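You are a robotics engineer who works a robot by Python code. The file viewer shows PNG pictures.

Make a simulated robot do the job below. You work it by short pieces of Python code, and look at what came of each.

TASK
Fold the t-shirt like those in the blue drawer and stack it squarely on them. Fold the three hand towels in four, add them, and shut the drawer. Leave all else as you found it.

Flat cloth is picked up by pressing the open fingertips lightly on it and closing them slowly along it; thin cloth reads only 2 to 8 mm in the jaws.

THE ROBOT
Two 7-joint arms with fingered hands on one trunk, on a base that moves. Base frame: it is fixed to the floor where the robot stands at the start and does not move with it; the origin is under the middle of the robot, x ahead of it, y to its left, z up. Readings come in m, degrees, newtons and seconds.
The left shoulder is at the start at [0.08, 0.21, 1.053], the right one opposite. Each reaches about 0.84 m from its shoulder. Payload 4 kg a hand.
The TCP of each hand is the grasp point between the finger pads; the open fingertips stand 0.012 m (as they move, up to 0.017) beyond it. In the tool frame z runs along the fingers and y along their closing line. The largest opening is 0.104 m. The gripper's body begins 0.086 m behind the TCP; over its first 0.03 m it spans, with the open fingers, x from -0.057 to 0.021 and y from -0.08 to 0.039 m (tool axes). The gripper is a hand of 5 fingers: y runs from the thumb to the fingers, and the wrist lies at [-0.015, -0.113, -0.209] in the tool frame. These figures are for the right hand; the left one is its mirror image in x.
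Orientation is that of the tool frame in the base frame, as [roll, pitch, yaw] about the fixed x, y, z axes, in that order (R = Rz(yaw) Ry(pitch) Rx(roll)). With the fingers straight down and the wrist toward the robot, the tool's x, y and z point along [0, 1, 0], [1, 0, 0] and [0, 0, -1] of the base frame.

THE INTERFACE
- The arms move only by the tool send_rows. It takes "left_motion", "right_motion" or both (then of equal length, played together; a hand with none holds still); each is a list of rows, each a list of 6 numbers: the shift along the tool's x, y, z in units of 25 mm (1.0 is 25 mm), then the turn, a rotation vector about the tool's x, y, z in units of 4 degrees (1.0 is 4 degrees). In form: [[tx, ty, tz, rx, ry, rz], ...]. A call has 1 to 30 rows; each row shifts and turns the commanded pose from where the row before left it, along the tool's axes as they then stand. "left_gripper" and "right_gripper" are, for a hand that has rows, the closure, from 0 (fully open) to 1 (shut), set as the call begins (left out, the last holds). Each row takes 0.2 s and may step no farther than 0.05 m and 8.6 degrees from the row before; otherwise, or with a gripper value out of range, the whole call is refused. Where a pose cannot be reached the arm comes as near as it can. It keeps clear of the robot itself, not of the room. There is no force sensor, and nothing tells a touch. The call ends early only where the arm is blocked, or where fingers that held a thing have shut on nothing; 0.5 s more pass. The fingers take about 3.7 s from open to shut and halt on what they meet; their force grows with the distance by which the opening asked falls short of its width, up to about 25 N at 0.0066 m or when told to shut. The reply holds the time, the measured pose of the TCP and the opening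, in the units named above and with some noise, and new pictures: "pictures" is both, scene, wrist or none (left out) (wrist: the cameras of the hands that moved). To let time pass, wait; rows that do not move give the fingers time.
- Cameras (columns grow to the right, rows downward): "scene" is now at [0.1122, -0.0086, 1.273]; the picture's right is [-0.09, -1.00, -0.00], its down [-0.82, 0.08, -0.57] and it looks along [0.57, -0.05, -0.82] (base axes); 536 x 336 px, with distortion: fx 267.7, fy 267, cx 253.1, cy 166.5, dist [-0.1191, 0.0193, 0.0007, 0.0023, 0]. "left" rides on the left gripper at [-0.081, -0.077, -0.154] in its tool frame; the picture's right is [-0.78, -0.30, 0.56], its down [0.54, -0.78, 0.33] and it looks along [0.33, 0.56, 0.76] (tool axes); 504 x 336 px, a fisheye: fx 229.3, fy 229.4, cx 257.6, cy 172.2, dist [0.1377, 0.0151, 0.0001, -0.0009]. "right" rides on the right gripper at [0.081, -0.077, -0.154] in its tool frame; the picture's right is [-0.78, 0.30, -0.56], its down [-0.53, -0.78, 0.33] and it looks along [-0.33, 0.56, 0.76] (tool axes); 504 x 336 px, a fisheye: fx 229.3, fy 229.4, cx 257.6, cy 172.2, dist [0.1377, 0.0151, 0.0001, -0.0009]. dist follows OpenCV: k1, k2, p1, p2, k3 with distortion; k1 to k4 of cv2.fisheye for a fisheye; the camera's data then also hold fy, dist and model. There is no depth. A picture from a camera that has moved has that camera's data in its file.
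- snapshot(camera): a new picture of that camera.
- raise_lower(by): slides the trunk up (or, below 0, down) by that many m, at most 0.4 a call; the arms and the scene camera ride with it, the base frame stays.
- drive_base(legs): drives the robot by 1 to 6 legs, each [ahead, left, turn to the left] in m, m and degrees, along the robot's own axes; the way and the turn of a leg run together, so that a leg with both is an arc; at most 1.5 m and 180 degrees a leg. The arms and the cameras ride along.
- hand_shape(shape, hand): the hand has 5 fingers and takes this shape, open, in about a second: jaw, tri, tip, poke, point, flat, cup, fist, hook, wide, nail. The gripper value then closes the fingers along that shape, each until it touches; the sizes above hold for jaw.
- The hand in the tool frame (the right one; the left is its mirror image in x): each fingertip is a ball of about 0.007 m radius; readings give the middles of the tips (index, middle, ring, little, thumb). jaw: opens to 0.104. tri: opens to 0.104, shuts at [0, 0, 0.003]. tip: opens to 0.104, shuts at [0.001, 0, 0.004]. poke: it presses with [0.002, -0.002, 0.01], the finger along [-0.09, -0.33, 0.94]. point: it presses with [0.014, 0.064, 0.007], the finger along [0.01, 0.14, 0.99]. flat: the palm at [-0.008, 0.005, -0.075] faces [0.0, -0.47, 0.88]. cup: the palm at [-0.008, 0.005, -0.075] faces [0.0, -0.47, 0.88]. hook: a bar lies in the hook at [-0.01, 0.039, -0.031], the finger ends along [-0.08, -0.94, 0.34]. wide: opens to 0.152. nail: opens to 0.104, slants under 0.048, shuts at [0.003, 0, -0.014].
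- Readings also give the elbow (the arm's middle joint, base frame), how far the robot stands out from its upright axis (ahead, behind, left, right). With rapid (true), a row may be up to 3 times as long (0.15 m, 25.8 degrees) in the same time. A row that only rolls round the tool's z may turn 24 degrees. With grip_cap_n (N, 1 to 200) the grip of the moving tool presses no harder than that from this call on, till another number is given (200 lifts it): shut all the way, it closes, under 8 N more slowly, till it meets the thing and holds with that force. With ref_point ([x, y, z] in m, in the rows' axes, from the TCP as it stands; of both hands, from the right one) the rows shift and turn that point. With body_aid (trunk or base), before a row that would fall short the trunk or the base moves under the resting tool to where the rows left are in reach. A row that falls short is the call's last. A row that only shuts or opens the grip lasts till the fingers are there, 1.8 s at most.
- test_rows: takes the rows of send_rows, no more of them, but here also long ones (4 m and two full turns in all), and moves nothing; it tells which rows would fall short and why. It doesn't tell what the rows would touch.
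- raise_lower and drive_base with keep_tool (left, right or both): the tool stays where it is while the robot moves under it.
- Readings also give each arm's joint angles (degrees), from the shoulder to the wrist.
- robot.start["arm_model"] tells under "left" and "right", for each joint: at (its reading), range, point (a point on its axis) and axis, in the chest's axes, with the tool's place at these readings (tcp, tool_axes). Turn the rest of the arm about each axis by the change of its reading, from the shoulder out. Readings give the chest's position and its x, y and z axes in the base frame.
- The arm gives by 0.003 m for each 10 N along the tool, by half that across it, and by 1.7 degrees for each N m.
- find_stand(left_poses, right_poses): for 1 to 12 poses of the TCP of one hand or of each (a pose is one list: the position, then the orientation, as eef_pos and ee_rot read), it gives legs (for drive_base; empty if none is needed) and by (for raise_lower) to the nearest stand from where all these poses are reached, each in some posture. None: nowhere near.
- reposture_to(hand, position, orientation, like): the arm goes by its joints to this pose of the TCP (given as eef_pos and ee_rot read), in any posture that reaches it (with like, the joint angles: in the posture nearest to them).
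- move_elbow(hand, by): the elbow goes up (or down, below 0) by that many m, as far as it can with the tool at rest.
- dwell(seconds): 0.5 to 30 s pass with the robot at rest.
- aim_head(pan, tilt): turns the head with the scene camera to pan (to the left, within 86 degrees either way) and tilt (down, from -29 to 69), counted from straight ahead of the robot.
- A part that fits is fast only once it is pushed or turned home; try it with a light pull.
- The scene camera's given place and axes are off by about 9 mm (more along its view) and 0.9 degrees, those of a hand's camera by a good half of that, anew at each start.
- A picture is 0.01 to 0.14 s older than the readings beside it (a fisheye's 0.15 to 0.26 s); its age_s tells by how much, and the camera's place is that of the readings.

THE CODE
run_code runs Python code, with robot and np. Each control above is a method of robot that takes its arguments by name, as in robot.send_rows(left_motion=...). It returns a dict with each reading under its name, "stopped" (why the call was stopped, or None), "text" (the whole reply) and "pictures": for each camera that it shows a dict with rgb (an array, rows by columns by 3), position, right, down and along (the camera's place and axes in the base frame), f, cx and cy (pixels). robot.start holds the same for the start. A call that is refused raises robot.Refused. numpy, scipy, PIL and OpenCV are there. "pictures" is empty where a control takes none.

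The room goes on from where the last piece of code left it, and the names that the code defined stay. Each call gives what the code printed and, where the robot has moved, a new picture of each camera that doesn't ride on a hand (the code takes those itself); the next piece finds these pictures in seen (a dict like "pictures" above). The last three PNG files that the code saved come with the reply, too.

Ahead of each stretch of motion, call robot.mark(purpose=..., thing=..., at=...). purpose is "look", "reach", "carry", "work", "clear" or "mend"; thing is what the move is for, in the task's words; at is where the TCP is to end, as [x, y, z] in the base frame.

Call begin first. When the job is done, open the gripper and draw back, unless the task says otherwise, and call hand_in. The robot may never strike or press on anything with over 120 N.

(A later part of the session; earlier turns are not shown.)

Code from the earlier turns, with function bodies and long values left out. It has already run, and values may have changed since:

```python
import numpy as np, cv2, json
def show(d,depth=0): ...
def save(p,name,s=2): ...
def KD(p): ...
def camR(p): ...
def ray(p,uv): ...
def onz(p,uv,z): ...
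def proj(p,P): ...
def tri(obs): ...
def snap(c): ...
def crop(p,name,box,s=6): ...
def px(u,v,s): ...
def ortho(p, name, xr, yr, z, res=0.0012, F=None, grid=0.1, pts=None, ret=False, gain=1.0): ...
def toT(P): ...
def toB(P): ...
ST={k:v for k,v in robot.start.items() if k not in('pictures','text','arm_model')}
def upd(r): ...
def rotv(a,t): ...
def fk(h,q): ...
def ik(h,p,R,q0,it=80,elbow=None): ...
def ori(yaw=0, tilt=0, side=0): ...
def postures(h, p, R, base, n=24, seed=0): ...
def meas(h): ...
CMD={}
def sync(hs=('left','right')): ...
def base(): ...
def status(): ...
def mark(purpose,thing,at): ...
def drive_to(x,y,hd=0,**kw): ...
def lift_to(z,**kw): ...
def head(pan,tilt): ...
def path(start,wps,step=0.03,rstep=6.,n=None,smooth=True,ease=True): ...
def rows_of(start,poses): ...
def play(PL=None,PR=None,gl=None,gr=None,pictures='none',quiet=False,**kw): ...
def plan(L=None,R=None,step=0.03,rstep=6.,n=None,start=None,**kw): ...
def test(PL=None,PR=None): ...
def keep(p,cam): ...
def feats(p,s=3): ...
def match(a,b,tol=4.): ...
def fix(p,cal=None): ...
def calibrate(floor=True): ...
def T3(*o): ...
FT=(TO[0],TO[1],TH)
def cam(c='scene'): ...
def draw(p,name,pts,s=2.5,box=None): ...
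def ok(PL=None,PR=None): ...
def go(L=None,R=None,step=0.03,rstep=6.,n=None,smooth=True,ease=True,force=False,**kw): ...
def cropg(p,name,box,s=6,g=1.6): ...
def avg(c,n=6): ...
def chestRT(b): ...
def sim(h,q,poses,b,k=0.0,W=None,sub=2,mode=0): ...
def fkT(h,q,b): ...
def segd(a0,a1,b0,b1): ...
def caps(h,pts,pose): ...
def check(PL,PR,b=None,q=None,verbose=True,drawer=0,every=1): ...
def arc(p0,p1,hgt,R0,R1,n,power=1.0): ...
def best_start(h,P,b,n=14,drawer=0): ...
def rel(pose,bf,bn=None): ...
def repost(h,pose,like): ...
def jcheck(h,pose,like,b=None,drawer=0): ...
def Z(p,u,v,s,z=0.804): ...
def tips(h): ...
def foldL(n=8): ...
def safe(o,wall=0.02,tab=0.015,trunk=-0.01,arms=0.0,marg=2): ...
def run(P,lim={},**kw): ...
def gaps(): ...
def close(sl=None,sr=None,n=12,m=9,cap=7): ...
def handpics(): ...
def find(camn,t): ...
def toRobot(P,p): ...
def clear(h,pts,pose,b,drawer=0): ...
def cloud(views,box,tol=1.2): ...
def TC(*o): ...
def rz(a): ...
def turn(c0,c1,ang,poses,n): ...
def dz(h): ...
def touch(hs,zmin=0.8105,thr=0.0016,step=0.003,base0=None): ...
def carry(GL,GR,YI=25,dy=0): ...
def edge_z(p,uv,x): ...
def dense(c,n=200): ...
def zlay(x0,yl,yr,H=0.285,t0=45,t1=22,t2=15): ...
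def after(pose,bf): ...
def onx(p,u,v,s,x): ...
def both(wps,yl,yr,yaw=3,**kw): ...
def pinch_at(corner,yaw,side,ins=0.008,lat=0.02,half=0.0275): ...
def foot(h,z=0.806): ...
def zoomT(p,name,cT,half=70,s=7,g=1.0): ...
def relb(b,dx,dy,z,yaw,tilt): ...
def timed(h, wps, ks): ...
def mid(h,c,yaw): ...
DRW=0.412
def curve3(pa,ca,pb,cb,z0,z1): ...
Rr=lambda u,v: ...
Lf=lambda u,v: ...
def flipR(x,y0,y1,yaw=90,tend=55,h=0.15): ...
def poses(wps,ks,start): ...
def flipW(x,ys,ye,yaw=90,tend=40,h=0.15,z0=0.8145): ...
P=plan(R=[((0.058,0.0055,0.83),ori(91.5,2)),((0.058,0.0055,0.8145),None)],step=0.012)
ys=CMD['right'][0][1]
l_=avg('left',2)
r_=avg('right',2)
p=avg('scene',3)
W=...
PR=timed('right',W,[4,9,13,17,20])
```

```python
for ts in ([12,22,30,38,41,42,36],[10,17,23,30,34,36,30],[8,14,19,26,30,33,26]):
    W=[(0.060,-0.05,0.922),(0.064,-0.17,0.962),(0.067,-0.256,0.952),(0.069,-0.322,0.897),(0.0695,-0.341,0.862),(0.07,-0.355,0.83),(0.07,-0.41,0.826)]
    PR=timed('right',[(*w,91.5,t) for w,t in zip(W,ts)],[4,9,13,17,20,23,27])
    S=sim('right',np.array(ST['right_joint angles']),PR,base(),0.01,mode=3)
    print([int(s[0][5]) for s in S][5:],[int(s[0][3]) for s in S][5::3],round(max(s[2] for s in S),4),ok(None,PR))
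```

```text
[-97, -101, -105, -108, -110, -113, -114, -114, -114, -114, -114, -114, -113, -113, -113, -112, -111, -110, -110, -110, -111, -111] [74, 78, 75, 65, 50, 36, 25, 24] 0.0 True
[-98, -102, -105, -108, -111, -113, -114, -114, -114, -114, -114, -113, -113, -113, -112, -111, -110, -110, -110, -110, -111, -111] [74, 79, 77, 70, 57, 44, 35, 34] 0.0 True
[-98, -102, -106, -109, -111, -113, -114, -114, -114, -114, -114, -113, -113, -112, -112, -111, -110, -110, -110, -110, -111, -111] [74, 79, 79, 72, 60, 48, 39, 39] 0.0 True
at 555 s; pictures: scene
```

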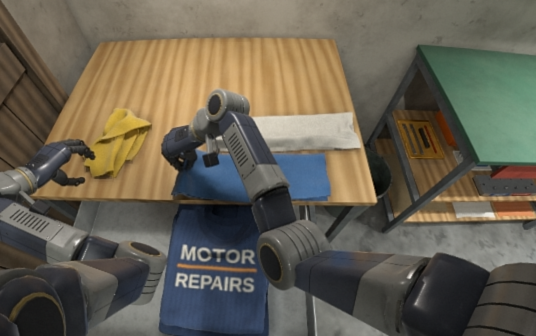

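```python
W=[(0.060,-0.05,0.922,91.5,12),(0.064,-0.17,0.96,91.5,22),(0.067,-0.256,0.95,91.5,30),(0.069,-0.322,0.897,91.5,37),(0.0695,-0.341,0.862,91.5,40)]
PR=timed('right',W,[4,9,13,17,20])
run((None,PR),lim=dict(drawer=DRW,marg=0),gr=1,grip_cap_n=14); gaps(); status()
l_=avg('left',2); r_=avg('right',2); p=avg('scene',3)
cropg(l_,'l.png',(330,0,504,150),5,1.4); save(r_,'r.png',2)
ortho(p,'o0.png',(-0.06,0.34),(-0.54,0.12),0.81,F=FT,res=0.0006,grid=0.05)
```

```text
left {'err': 0.0, 'wall': 0.221, 'tab': 0.158, 'trunk': 0.183, 'marg': 14, 'dq': 0, 'q': [12, 23, 58, 97, 41, -101, -75], 'elb': [-0.223, 0.03, 0.97]}
right {'err': 0.0, 'wall': 0.529, 'tab': 0.067, 'trunk': 0.132, 'marg': 1, 'dq': 7, 'q': [14, 36, 17, 43, 59, -113, -110], 'elb': [-0.175, -0.428, 0.996]}
arms 0.163
left gap idx/mid-thumb 0.0602 0.0608 dz 0.0002 | right gap idx/mid-thumb 0.0196 0.0175 dz 0.0001 | 
t 560.5 base [-0.408 -0.185 -0.1    1.25 ] stands [0.55, 0.27, 0.54, 0.42]
left [0.0198 0.2291 0.9302] z [ 0.36 -0.11 -0.93] y [ 0.88 -0.28  0.37] w 0.0443 err [-0.0002 -0.0009  0.0002] q [11, 23, 58, 97, 40, -101, -75] elb [-0.22  0.03  0.97]
right [ 0.0696 -0.3404  0.8621] z [-0.02  0.64 -0.77] y [-0.02  0.77  0.64] w 0.0 err [0.0001 0.0006 0.0001] q [12, 36, 21, 43, 57, -114, -110] elb [-0.17 -0.42  1.  ]
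at 560 s; pictures: scene, l.png, r.png, o0.png
```

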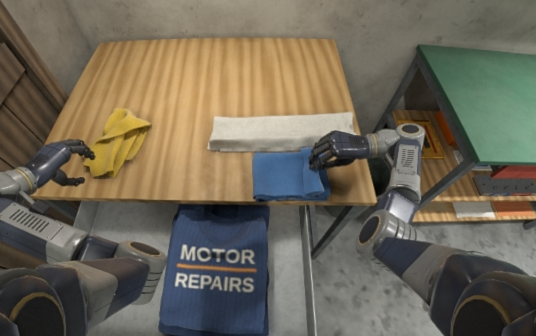

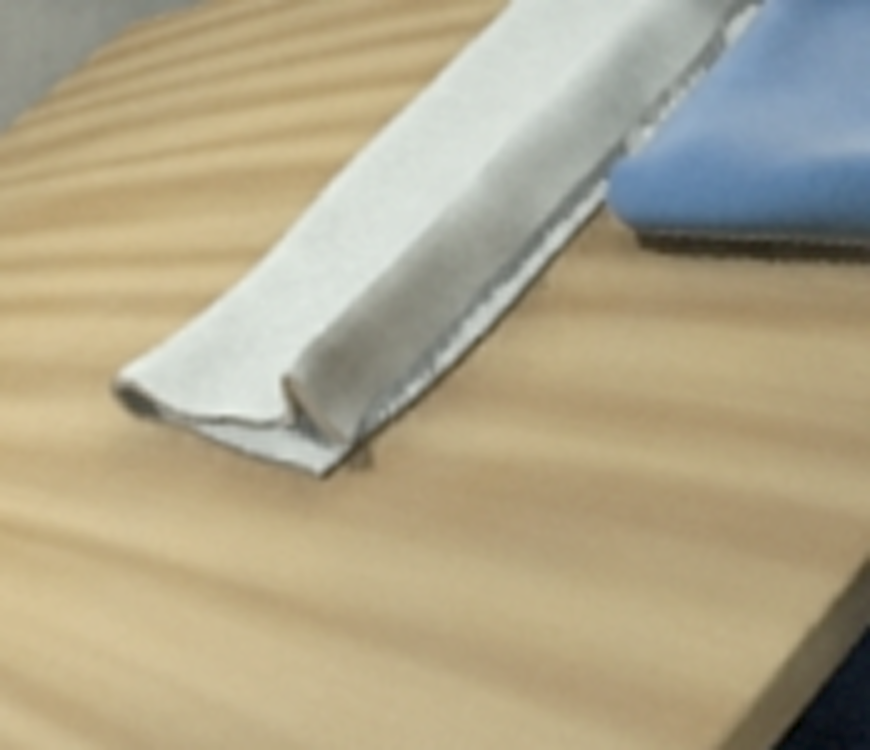

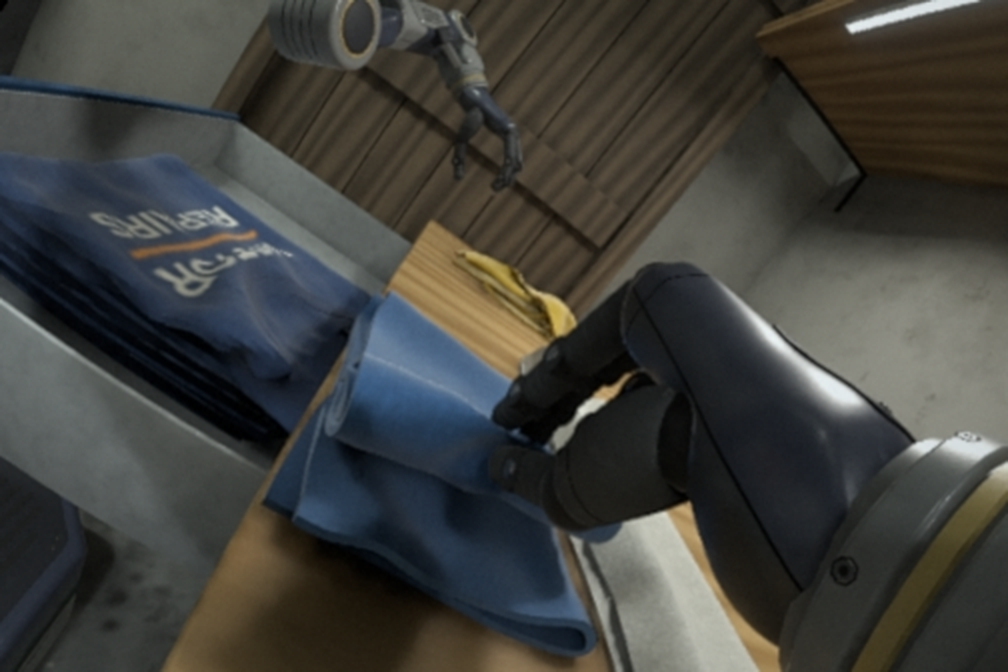

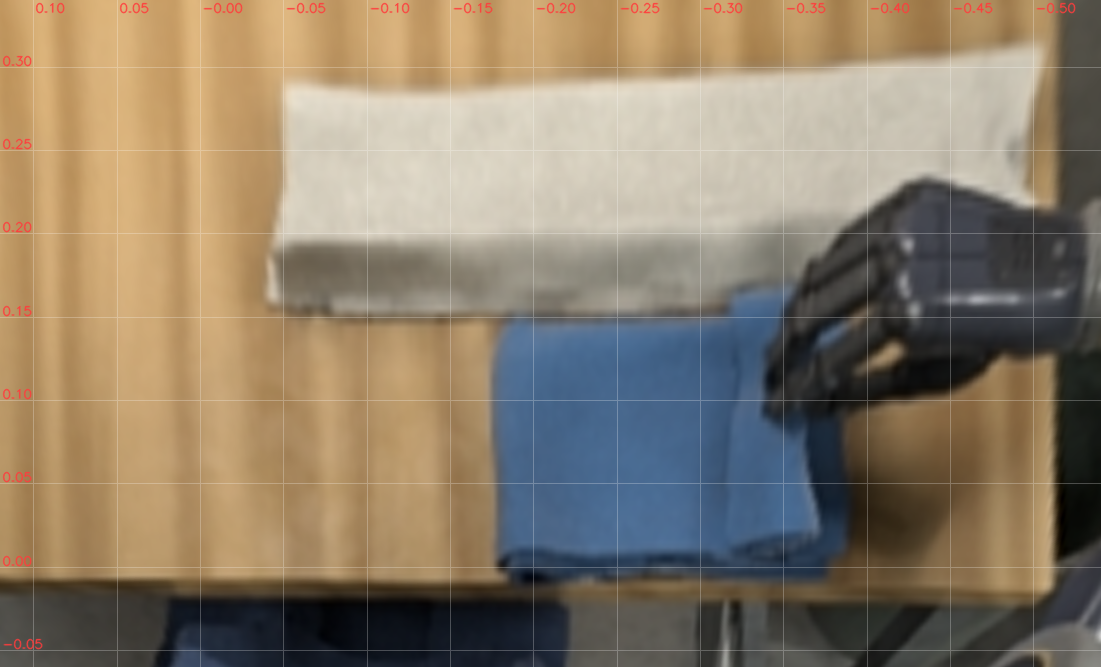

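```python
PR=timed('right',[(0.0685,-0.346,0.839,91.5,40)],[3])
run((None,PR),lim=dict(drawer=DRW,marg=0))
mark('clear','blue hand towel',(0.0685,-0.39,0.865))
PR=timed('right',[(0.0685,-0.348,0.840,91.5,40),(0.0685,-0.372,0.848,91.5,34),(0.0685,-0.39,0.868,91.5,24)],[4,8,12])
run((None,PR),lim=dict(drawer=DRW,marg=0),gr=0.55,grip_cap_n=200); gaps(); status()
r_=avg('right',2); p=avg('scene',3)
save(r_,'r.png',2)
ortho(p,'o0.png',(-0.06,0.24),(-0.5,-0.1),0.812,F=FT,res=0.0005,grid=0.05)
```

```text
left {'err': 0.0, 'wall': 0.22, 'tab': 0.157, 'trunk': 0.183, 'marg': 14, 'dq': 0, 'q': [12, 23, 58, 97, 41, -101, -75], 'elb': [-0.223, 0.03, 0.969]}
right {'err': 0.0, 'wall': 0.63, 'tab': 0.044, 'trunk': 0.204, 'marg': 2, 'dq': 3, 'q': [15, 37, 19, 36, 56, -112, -116], 'elb': [-0.169, -0.432, 1.0]}
arms 0.304
left {'err': 0.0, 'wall': 0.22, 'tab': 0.158, 'trunk': 0.183, 'marg': 14, 'dq': 0, 'q': [12, 23, 58, 97, 41, -101, -75], 'elb': [-0.223, 0.03, 0.969]}
right {'err': 0.0, 'wall': 0.631, 'tab': 0.044, 'trunk': 0.207, 'marg': 1, 'dq': 3, 'q': [19, 36, 9, 54, 52, -114, -105], 'elb': [-0.179, -0.443, 0.996]}
arms 0.304
left gap idx/mid-thumb 0.0602 0.0608 dz 0.0002 | right gap idx/mid-thumb 0.061 0.0614 dz 0.0005 | 
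t 565.1 base [-0.408 -0.185 -0.1    1.25 ] stands [0.54, 0.27, 0.54, 0.45]
left [0.0198 0.2291 0.9302] z [ 0.36 -0.11 -0.93] y [ 0.88 -0.28  0.37] w 0.0443 err [-0.0002 -0.0009  0.0002] q [11, 23, 58, 97, 40, -101, -75] elb [-0.22  0.03  0.97]
right [ 0.068  -0.3888  0.8685] z [-0.01  0.41 -0.91] y [-0.02  0.91  0.41] w 0.0464 err [-0.0005  0.0012  0.0005] q [15, 36, 16, 55, 48, -116, -106] elb [-0.18 -0.43  1.  ]
at 565 s; pictures: scene, r.png, o0.png
```

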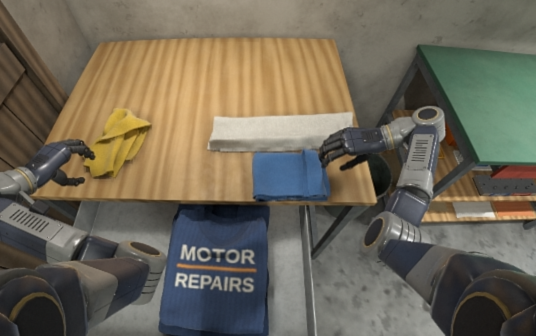

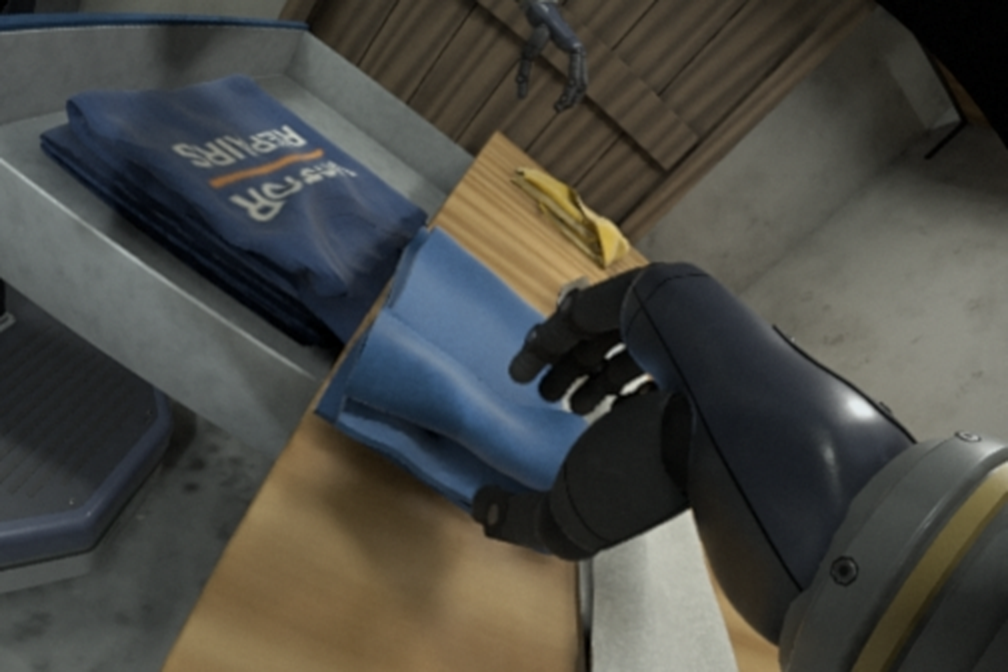

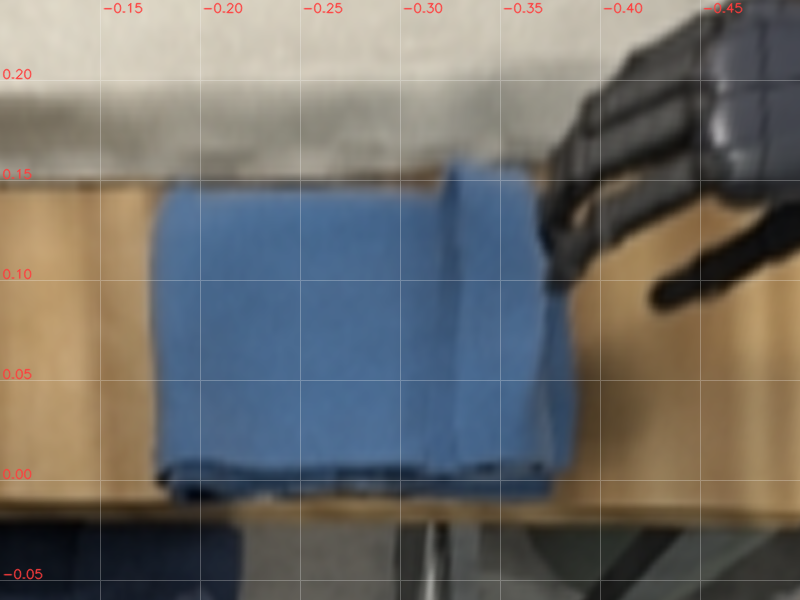

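```python
r_=avg('right',6); p=avg('scene',8)
cropg(r_,'r.png',(145,105,310,270),6,1.5); cropg(p,'c1.png',(245,140,345,210),10,1.3)
```

```text
at 565 s; pictures: r.png, c1.png
```

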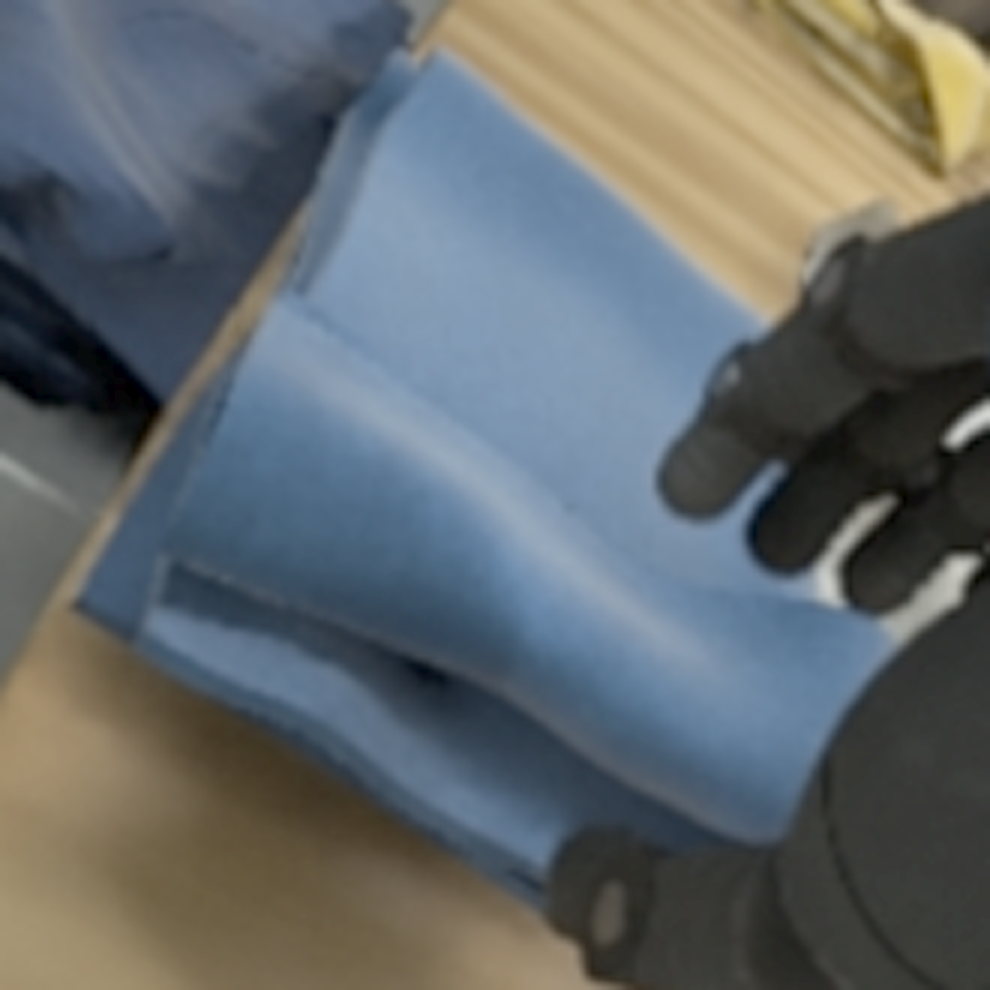

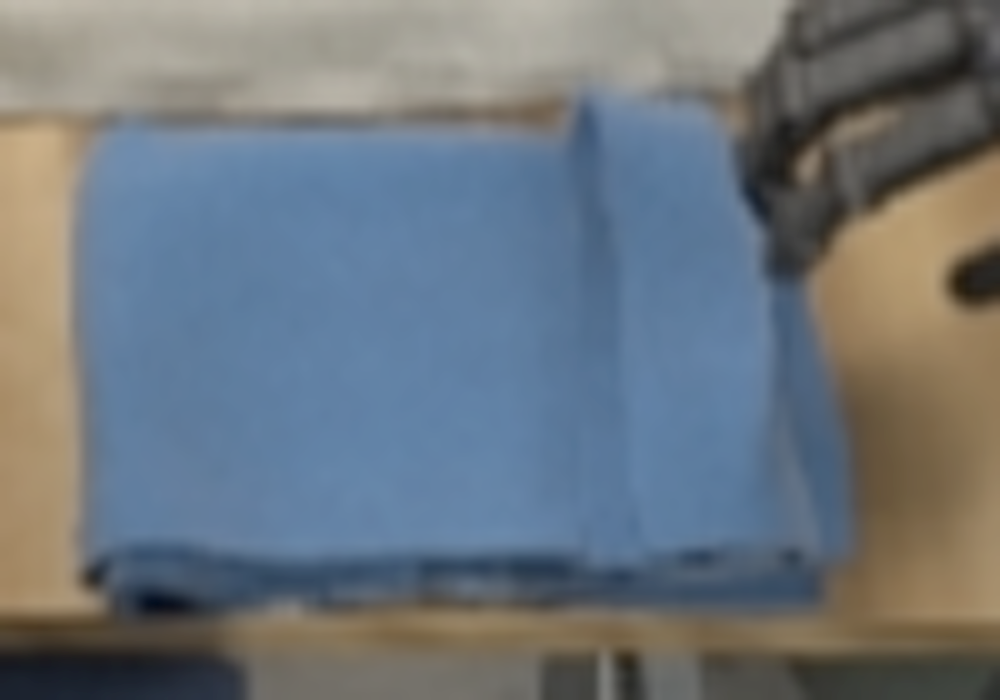

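```python
mark('work','blue hand towel',(0.06,-0.405,0.83))
PR=timed('right',[(0.063,-0.335,0.868,90,12),(0.06,-0.288,0.85,90,4),(0.06,-0.287,0.831,90,3),(0.06,-0.32,0.829,90,3),(0.06,-0.385,0.829,90,3),(0.06,-0.41,0.836,90,3),(0.062,-0.405,0.862,90,3)],[3,6,9,12,17,20,23])
run((None,PR),lim=dict(drawer=DRW,marg=0),gr=0.8,grip_cap_n=200); gaps(); status()
r_=avg('right',4); p=avg('scene',6)
cropg(r_,'r.png',(100,90,330,320),4,1.5); cropg(p,'c1.png',(245,140,345,210),10,1.3)
ortho(p,'o0.png',(-0.06,0.24),(-0.5,-0.1),0.812,F=FT,res=0.0005,grid=0.05)
```

```text
left {'err': 0.0, 'wall': 0.22, 'tab': 0.157, 'trunk': 0.183, 'marg': 14, 'dq': 0, 'q': [12, 23, 58, 97, 41, -101, -75], 'elb': [-0.223, 0.03, 0.969]}
right {'err': 0.0, 'wall': 0.636, 'tab': 0.066, 'trunk': 0.181, 'marg': 2, 'dq': 6, 'q': [15, 32, 5, 70, 38, -112, -98], 'elb': [-0.195, -0.43, 0.985]}
arms 0.304
left gap idx/mid-thumb 0.0602 0.0608 dz 0.0002 | right gap idx/mid-thumb 0.0358 0.0358 dz 0.0008 | 
t 570.1 base [-0.408 -0.185 -0.1    1.25 ] stands [0.54, 0.27, 0.54, 0.4]
left [0.0199 0.2292 0.9302] z [ 0.36 -0.11 -0.93] y [ 0.88 -0.28  0.37] w 0.0443 err [-0.0001 -0.0008  0.0002] q [11, 23, 58, 97, 40, -101, -75] elb [-0.22  0.03  0.97]
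right [ 0.0614 -0.4048  0.8628] z [ 0.    0.05 -1.  ] y [-0.    1.    0.05] w 0.0216 err [-0.0006  0.0002  0.0008] q [12, 32, 9, 71, 36, -113, -99] elb [-0.19 -0.42  0.98]
at 570 s; pictures: scene, r.png, c1.png, o0.png
```

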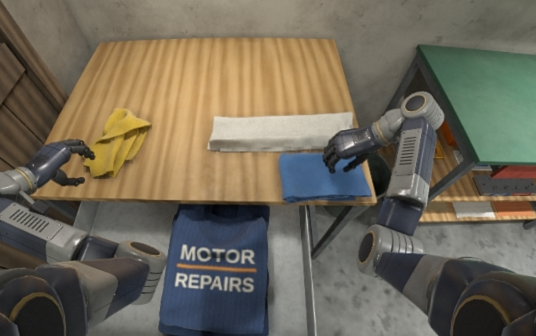

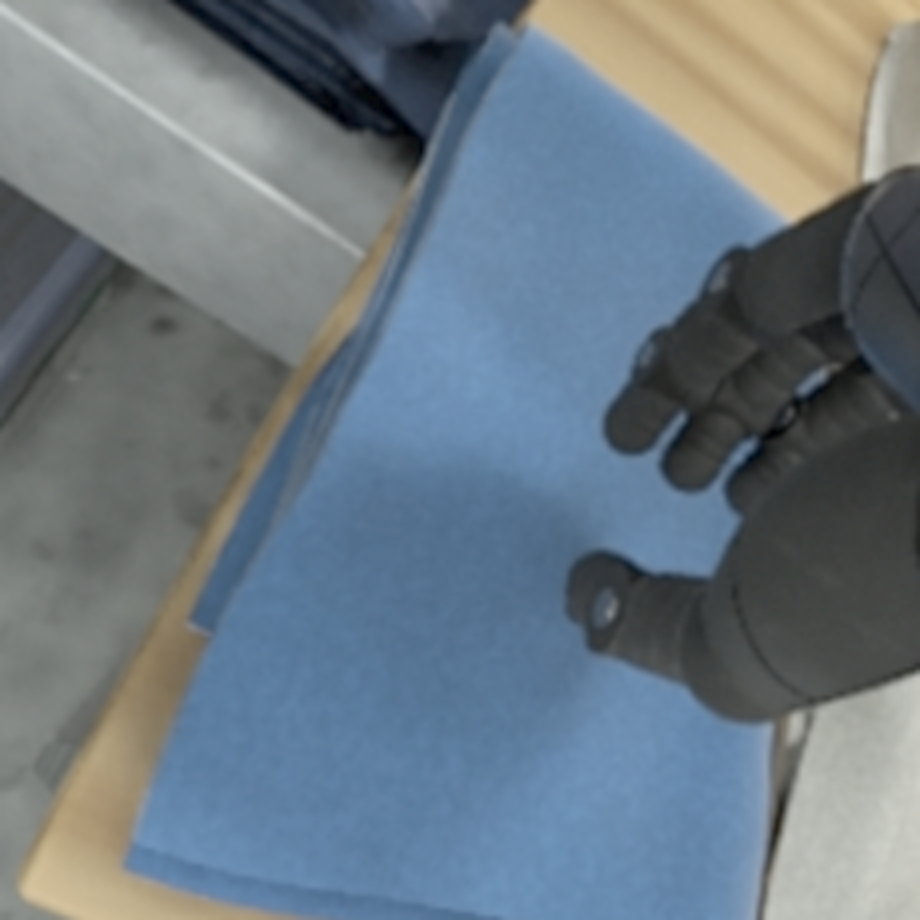

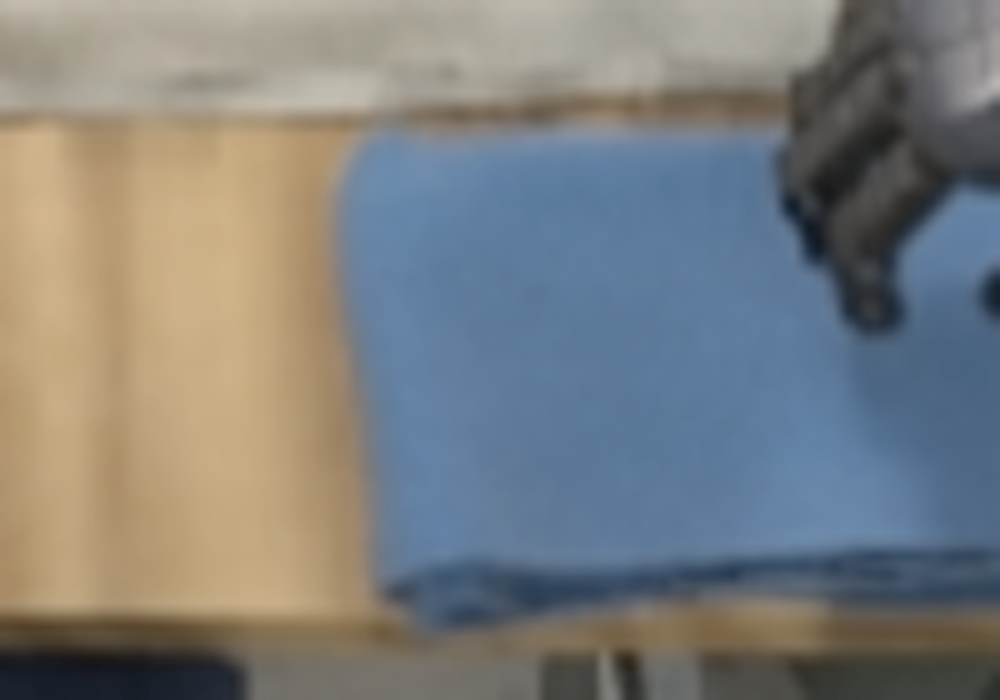

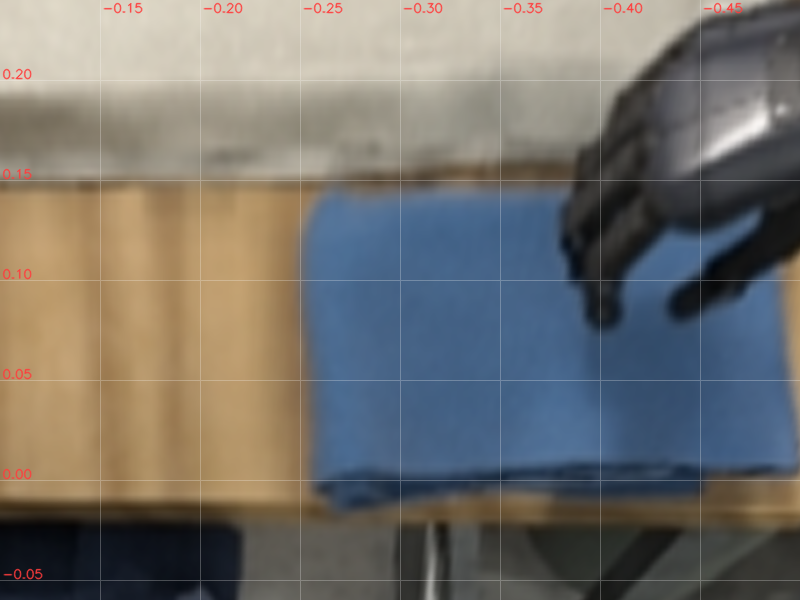

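```python
r_=avg('right',6)
ortho(r_,'o1.png',(-0.04,0.17),(-0.53,-0.3),0.808,F=FT,res=0.0003,grid=0.02,gain=1.4,pts=foot('right'))
ortho(p,'o0.png',(-0.04,0.2),(-0.53,-0.22),0.808,F=FT,res=0.0004,grid=0.02,gain=1.2)
save(r_,'r.png',2)
```

```text
at 570 s; pictures: o1.png, o0.png, r.png
```

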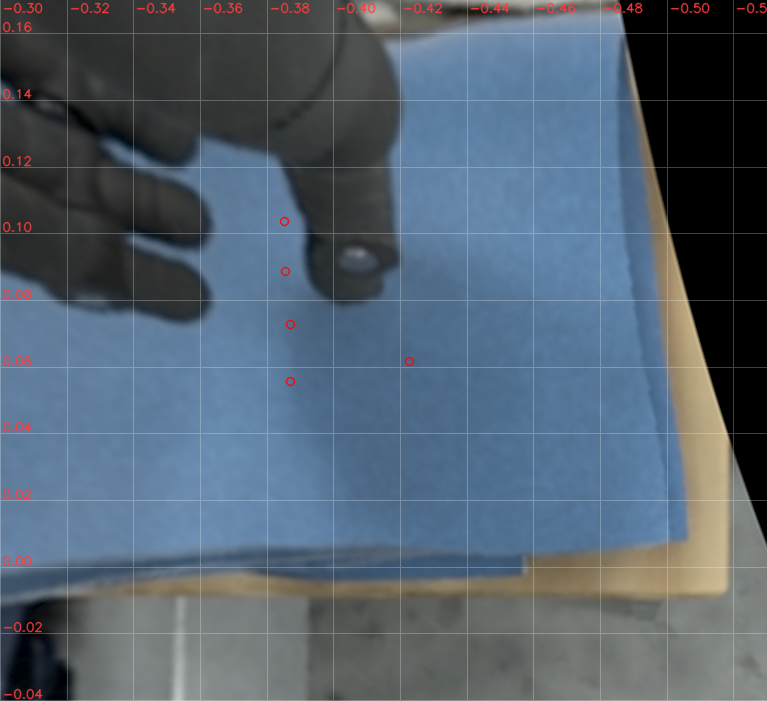

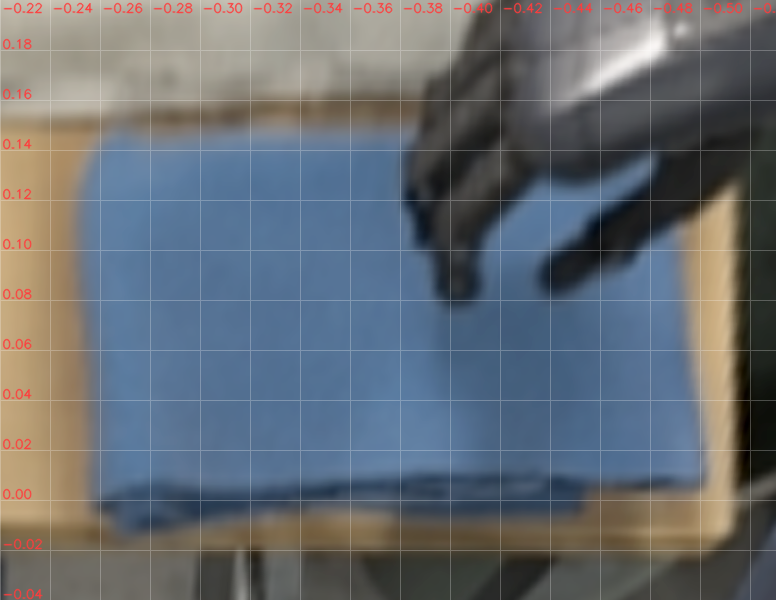

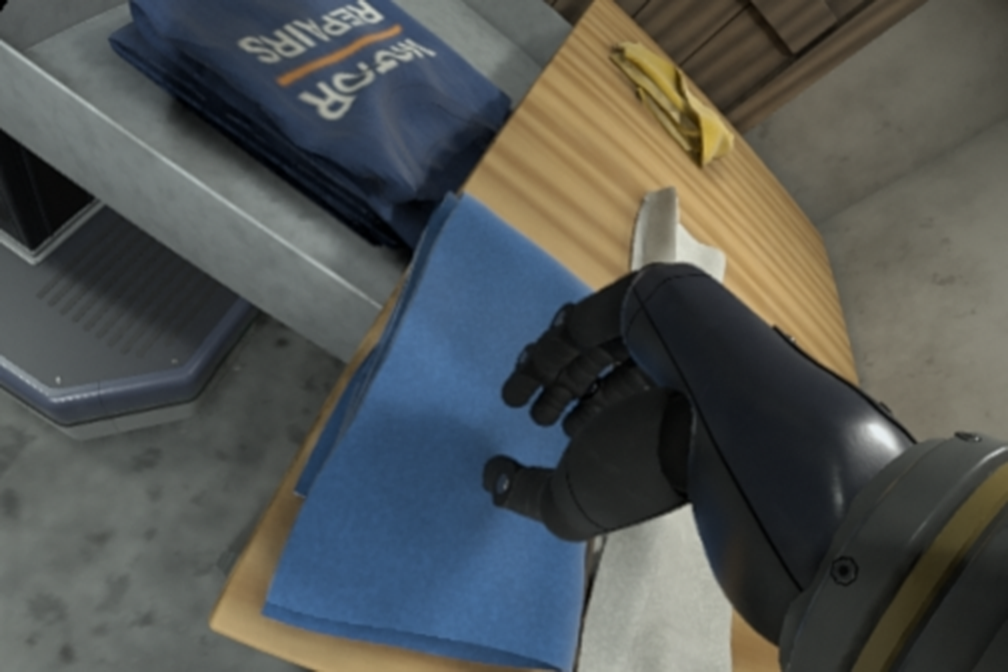

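```python
mark('mend','blue hand towel',(0.08,-0.461,0.817))
drive_to(-0.41,-0.275,0)
print(CMD['right'][0])
PR=timed('right',[(0.079,-0.463,0.84,93,8),(0.08,-0.461,0.828,93,8)],[3,5])
run((None,PR),lim=dict(drawer=DRW,marg=0),gr=0.7,grip_cap_n=200); gaps(); status()
r_=avg('right',3)
ortho(r_,'o1.png',(-0.04,0.17),(-0.53,-0.36),0.809,F=FT,res=0.0003,grid=0.02,gain=1.4,pts=foot('right'))
```

```text
[ 0.05985637 -0.49729399  0.8623    ]
left {'err': 0.0, 'wall': 0.312, 'tab': 0.158, 'trunk': 0.183, 'marg': 14, 'dq': 0, 'q': [12, 23, 58, 97, 41, -101, -75], 'elb': [-0.224, -0.061, 0.969]}
right {'err': 0.0, 'wall': 0.618, 'tab': 0.062, 'trunk': 0.199, 'marg': 5, 'dq': 6, 'q': [11, 34, 8, 57, 39, -105, -104], 'elb': [-0.183, -0.511, 0.992]}
arms 0.304
left gap idx/mid-thumb 0.0602 0.0608 dz -0.0001 | right gap idx/mid-thumb 0.0465 0.0452 dz -0.0001 | 
t 573.4 base [-0.41  -0.275 -0.3    1.25 ] stands [0.56, 0.27, 0.54, 0.38]
left [0.0182 0.1375 0.9302] z [ 0.36 -0.11 -0.93] y [ 0.88 -0.28  0.37] w 0.0443 err [-0.0001  0.0007 -0.0001] q [11, 23, 58, 97, 40, -101, -75] elb [-0.22 -0.06  0.97]
right [ 0.0806 -0.4602  0.8279] z [-0.01  0.14 -0.99] y [-0.05  0.99  0.14] w 0.03 err [ 0.0006  0.0008 -0.0001] q [10, 34, 9, 58, 38, -106, -103] elb [-0.18 -0.51  0.99]
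at 573 s; pictures: scene, o1.png
```

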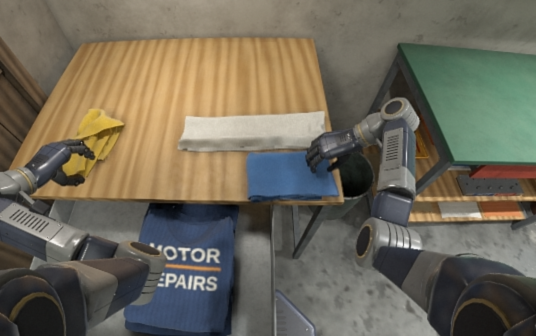

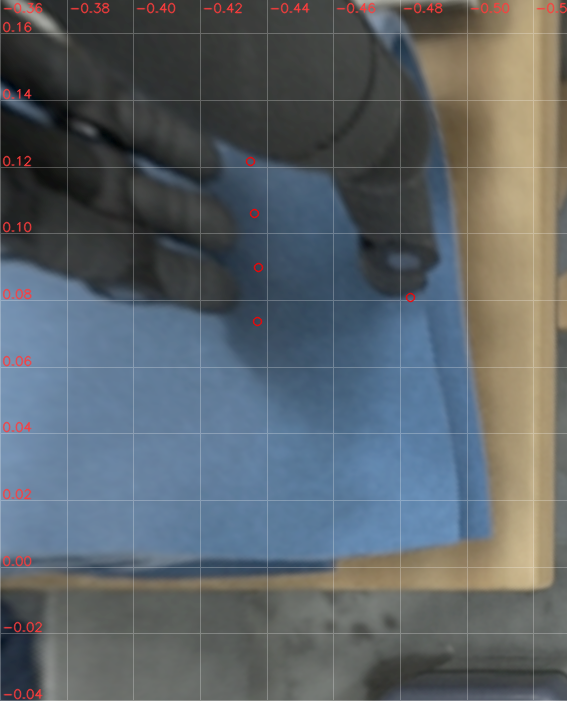

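```python
PR=timed('right',[(0.08,-0.459,0.817,93,8)],[3])
run((None,PR),lim=dict(drawer=DRW,marg=0)); gaps()
close(None,0.012,n=10,m=7); gaps()
r_=avg('right',3); p=avg('scene',4)
cropg(r_,'r.png',(100,110,350,336),4,1.5); cropg(p,'c1.png',(240,135,350,210),9,1.3)
```

```text
left {'err': 0.0, 'wall': 0.312, 'tab': 0.158, 'trunk': 0.183, 'marg': 14, 'dq': 0, 'q': [12, 23, 58, 97, 41, -101, -75], 'elb': [-0.224, -0.061, 0.969]}
right {'err': 0.0, 'wall': 0.618, 'tab': 0.051, 'trunk': 0.2, 'marg': 10, 'dq': 2, 'q': [10, 34, 8, 56, 39, -104, -105], 'elb': [-0.184, -0.51, 0.991]}
arms 0.304
left gap idx/mid-thumb 0.0602 0.0608 dz 0.0 | right gap idx/mid-thumb 0.0449 0.0452 dz 0.0038 | 
left gap idx/mid-thumb 0.0602 0.0608 dz 0.0 | right gap idx/mid-thumb 0.0174 0.0184 dz 0.0051 |
at 577 s; pictures: scene, r.png, c1.png
```

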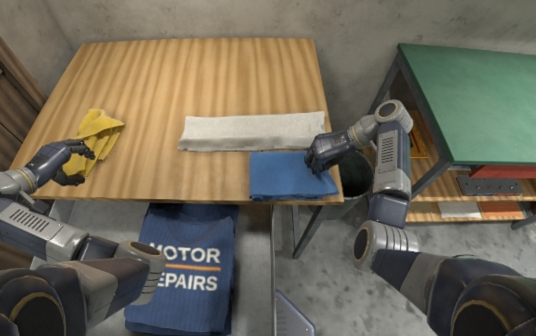

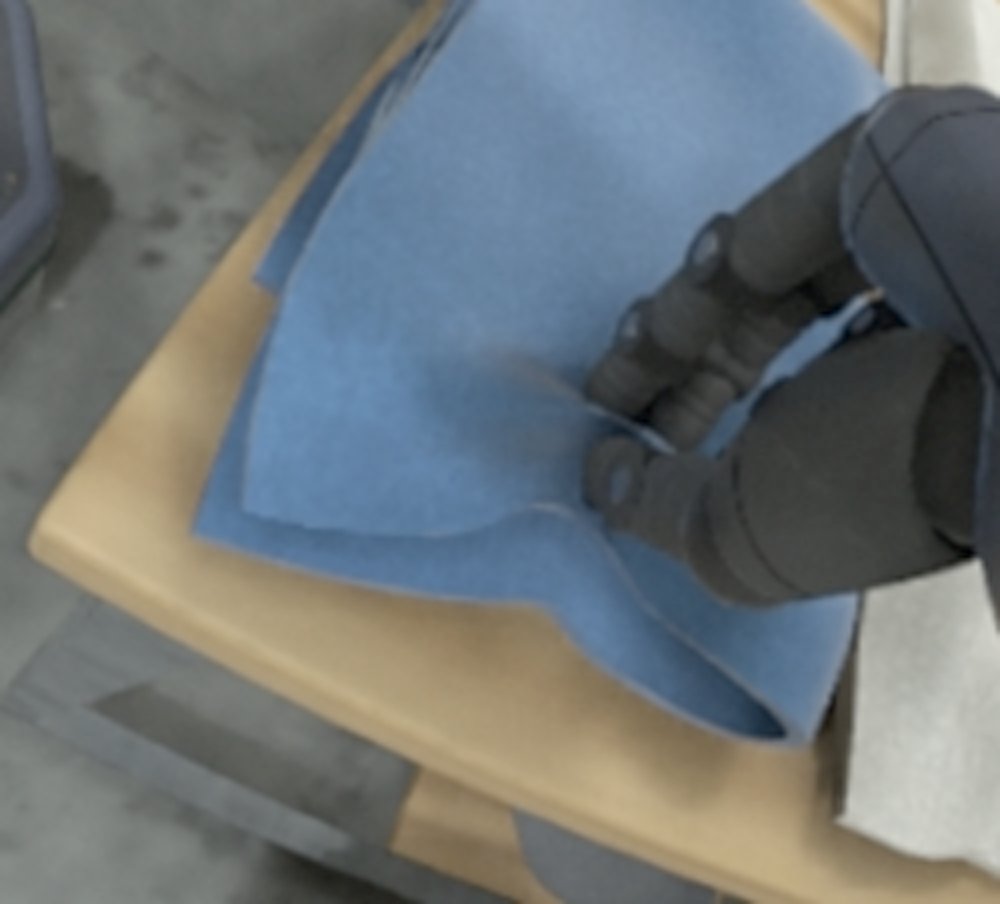

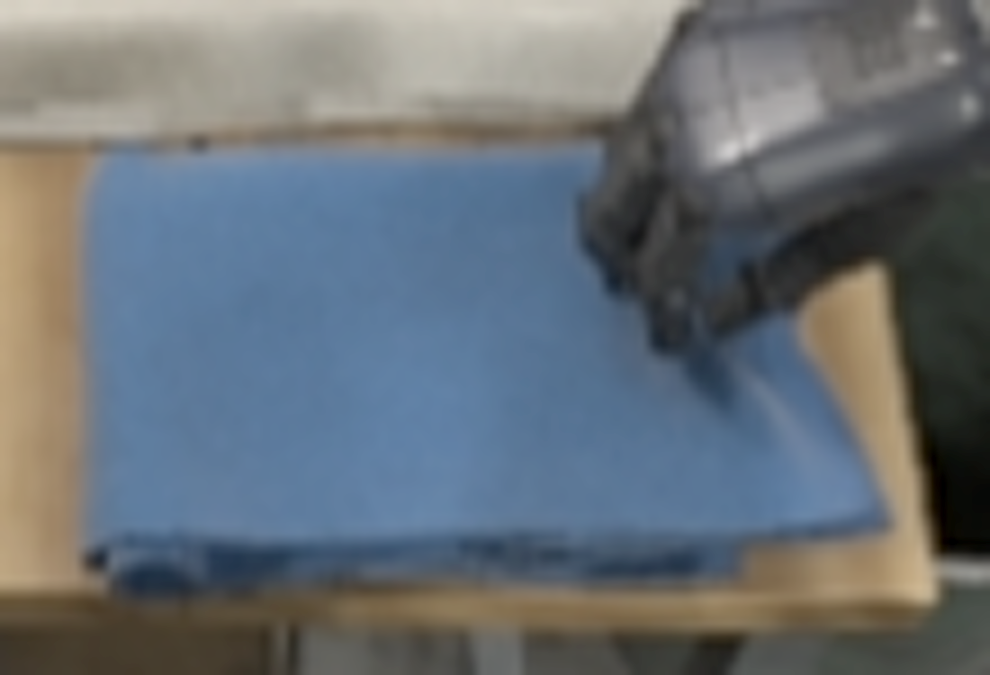

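```python
y_=CMD['right'][0][1]
PR=timed('right',[(0.0795,y_+0.001,0.832,93,8),(0.079,y_+0.008,0.862,93,8)],[3,6])
run((None,PR),lim=dict(drawer=DRW,marg=0),gr=1,grip_cap_n=14); gaps()
r_=avg('right',3); p=avg('scene',4)
cropg(r_,'r.png',(100,110,350,336),4,1.5); cropg(p,'c1.png',(240,135,350,210),9,1.3)
```

```text
left {'err': 0.0, 'wall': 0.312, 'tab': 0.158, 'trunk': 0.183, 'marg': 14, 'dq': 0, 'q': [12, 23, 58, 97, 41, -101, -75], 'elb': [-0.224, -0.061, 0.97]}
right {'err': 0.0, 'wall': 0.618, 'tab': 0.055, 'trunk': 0.197, 'marg': 7, 'dq': 2, 'q': [8, 34, 7, 64, 41, -108, -97], 'elb': [-0.183, -0.504, 0.991]}
arms 0.304
left gap idx/mid-thumb 0.0602 0.0608 dz -0.0001 | right gap idx/mid-thumb 0.0143 0.0153 dz -0.0001 |
at 579 s; pictures: scene, r.png, c1.png
```

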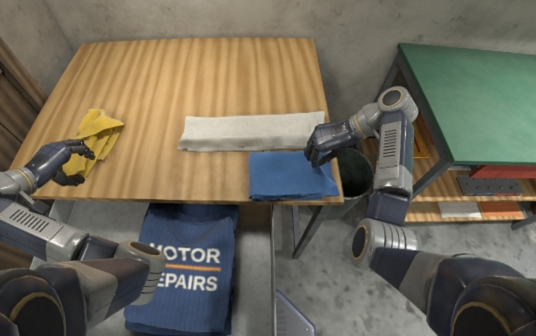

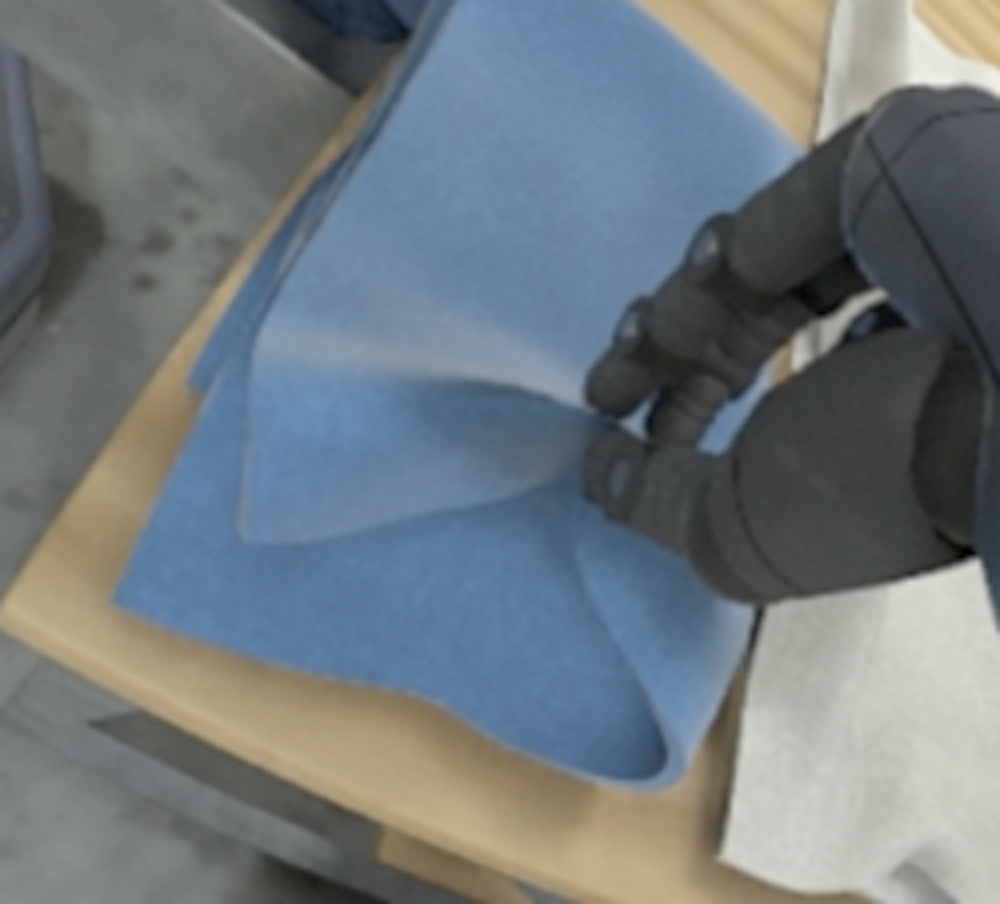

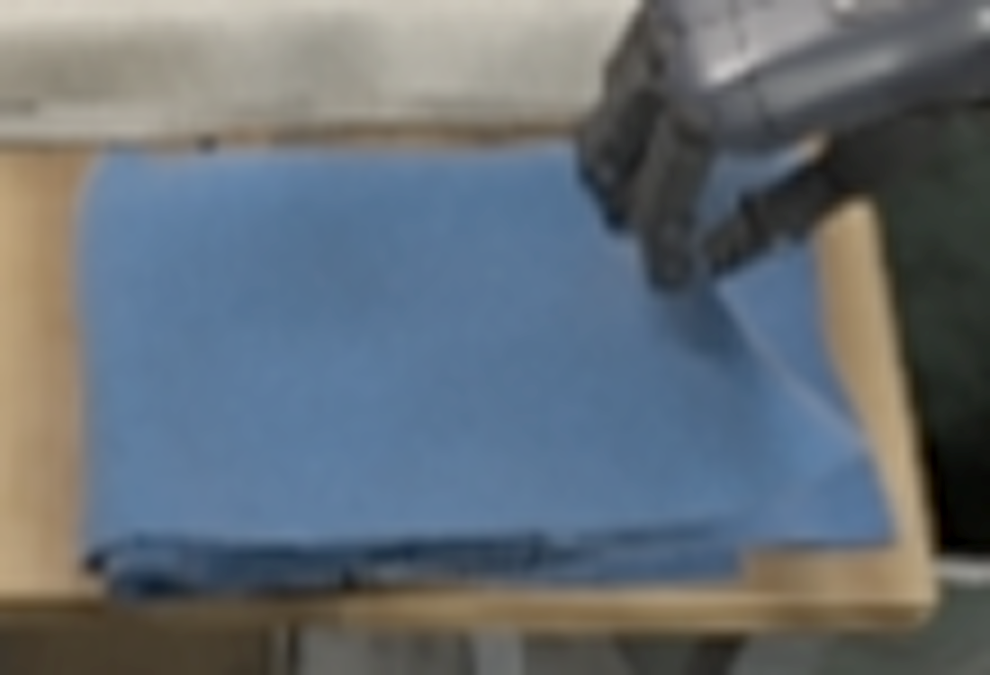

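```python
PR=timed('right',[(0.0795,y_+0.001,0.832,93,8),(0.0795,y_,0.8215,93,7)],[3,5])
run((None,PR),lim=dict(drawer=DRW,marg=0)); gaps()
PR=timed('right',[(0.0795,-0.452,0.8225,93,6),(0.0795,-0.452,0.826,93,6)],[6,9])
run((None,PR),lim=dict(drawer=DRW,marg=0),gr=0.54,grip_cap_n=200); gaps()
r_=avg('right',3)
cropg(r_,'r.png',(100,110,350,336),4,1.5)
ortho(r_,'o1.png',(-0.04,0.17),(-0.53,-0.36),0.809,F=FT,res=0.0003,grid=0.02,gain=1.4,pts=foot('right'))
```

```text
left {'err': 0.0, 'wall': 0.312, 'tab': 0.158, 'trunk': 0.183, 'marg': 14, 'dq': 0, 'q': [12, 23, 58, 97, 41, -101, -75], 'elb': [-0.224, -0.061, 0.969]}
right {'err': 0.0, 'wall': 0.618, 'tab': 0.056, 'trunk': 0.197, 'marg': 8, 'dq': 3, 'q': [9, 33, 7, 58, 39, -103, -102], 'elb': [-0.187, -0.506, 0.989]}
arms 0.304
left gap idx/mid-thumb 0.0602 0.0608 dz 0.0 | right gap idx/mid-thumb 0.0143 0.0153 dz 0.0028 | 
left {'err': 0.0, 'wall': 0.312, 'tab': 0.158, 'trunk': 0.183, 'marg': 14, 'dq': 0, 'q': [12, 23, 58, 97, 41, -101, -75], 'elb': [-0.224, -0.061, 0.97]}
right {'err': 0.0, 'wall': 0.618, 'tab': 0.057, 'trunk': 0.197, 'marg': 11, 'dq': 1, 'q': [10, 33, 5, 59, 39, -104, -101], 'elb': [-0.187, -0.509, 0.989]}
arms 0.304
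left gap idx/mid-thumb 0.0602 0.0608 dz -0.0001 | right gap idx/mid-thumb 0.0627 0.061 dz 0.0006 |
at 582 s; pictures: scene, r.png, o1.png
```

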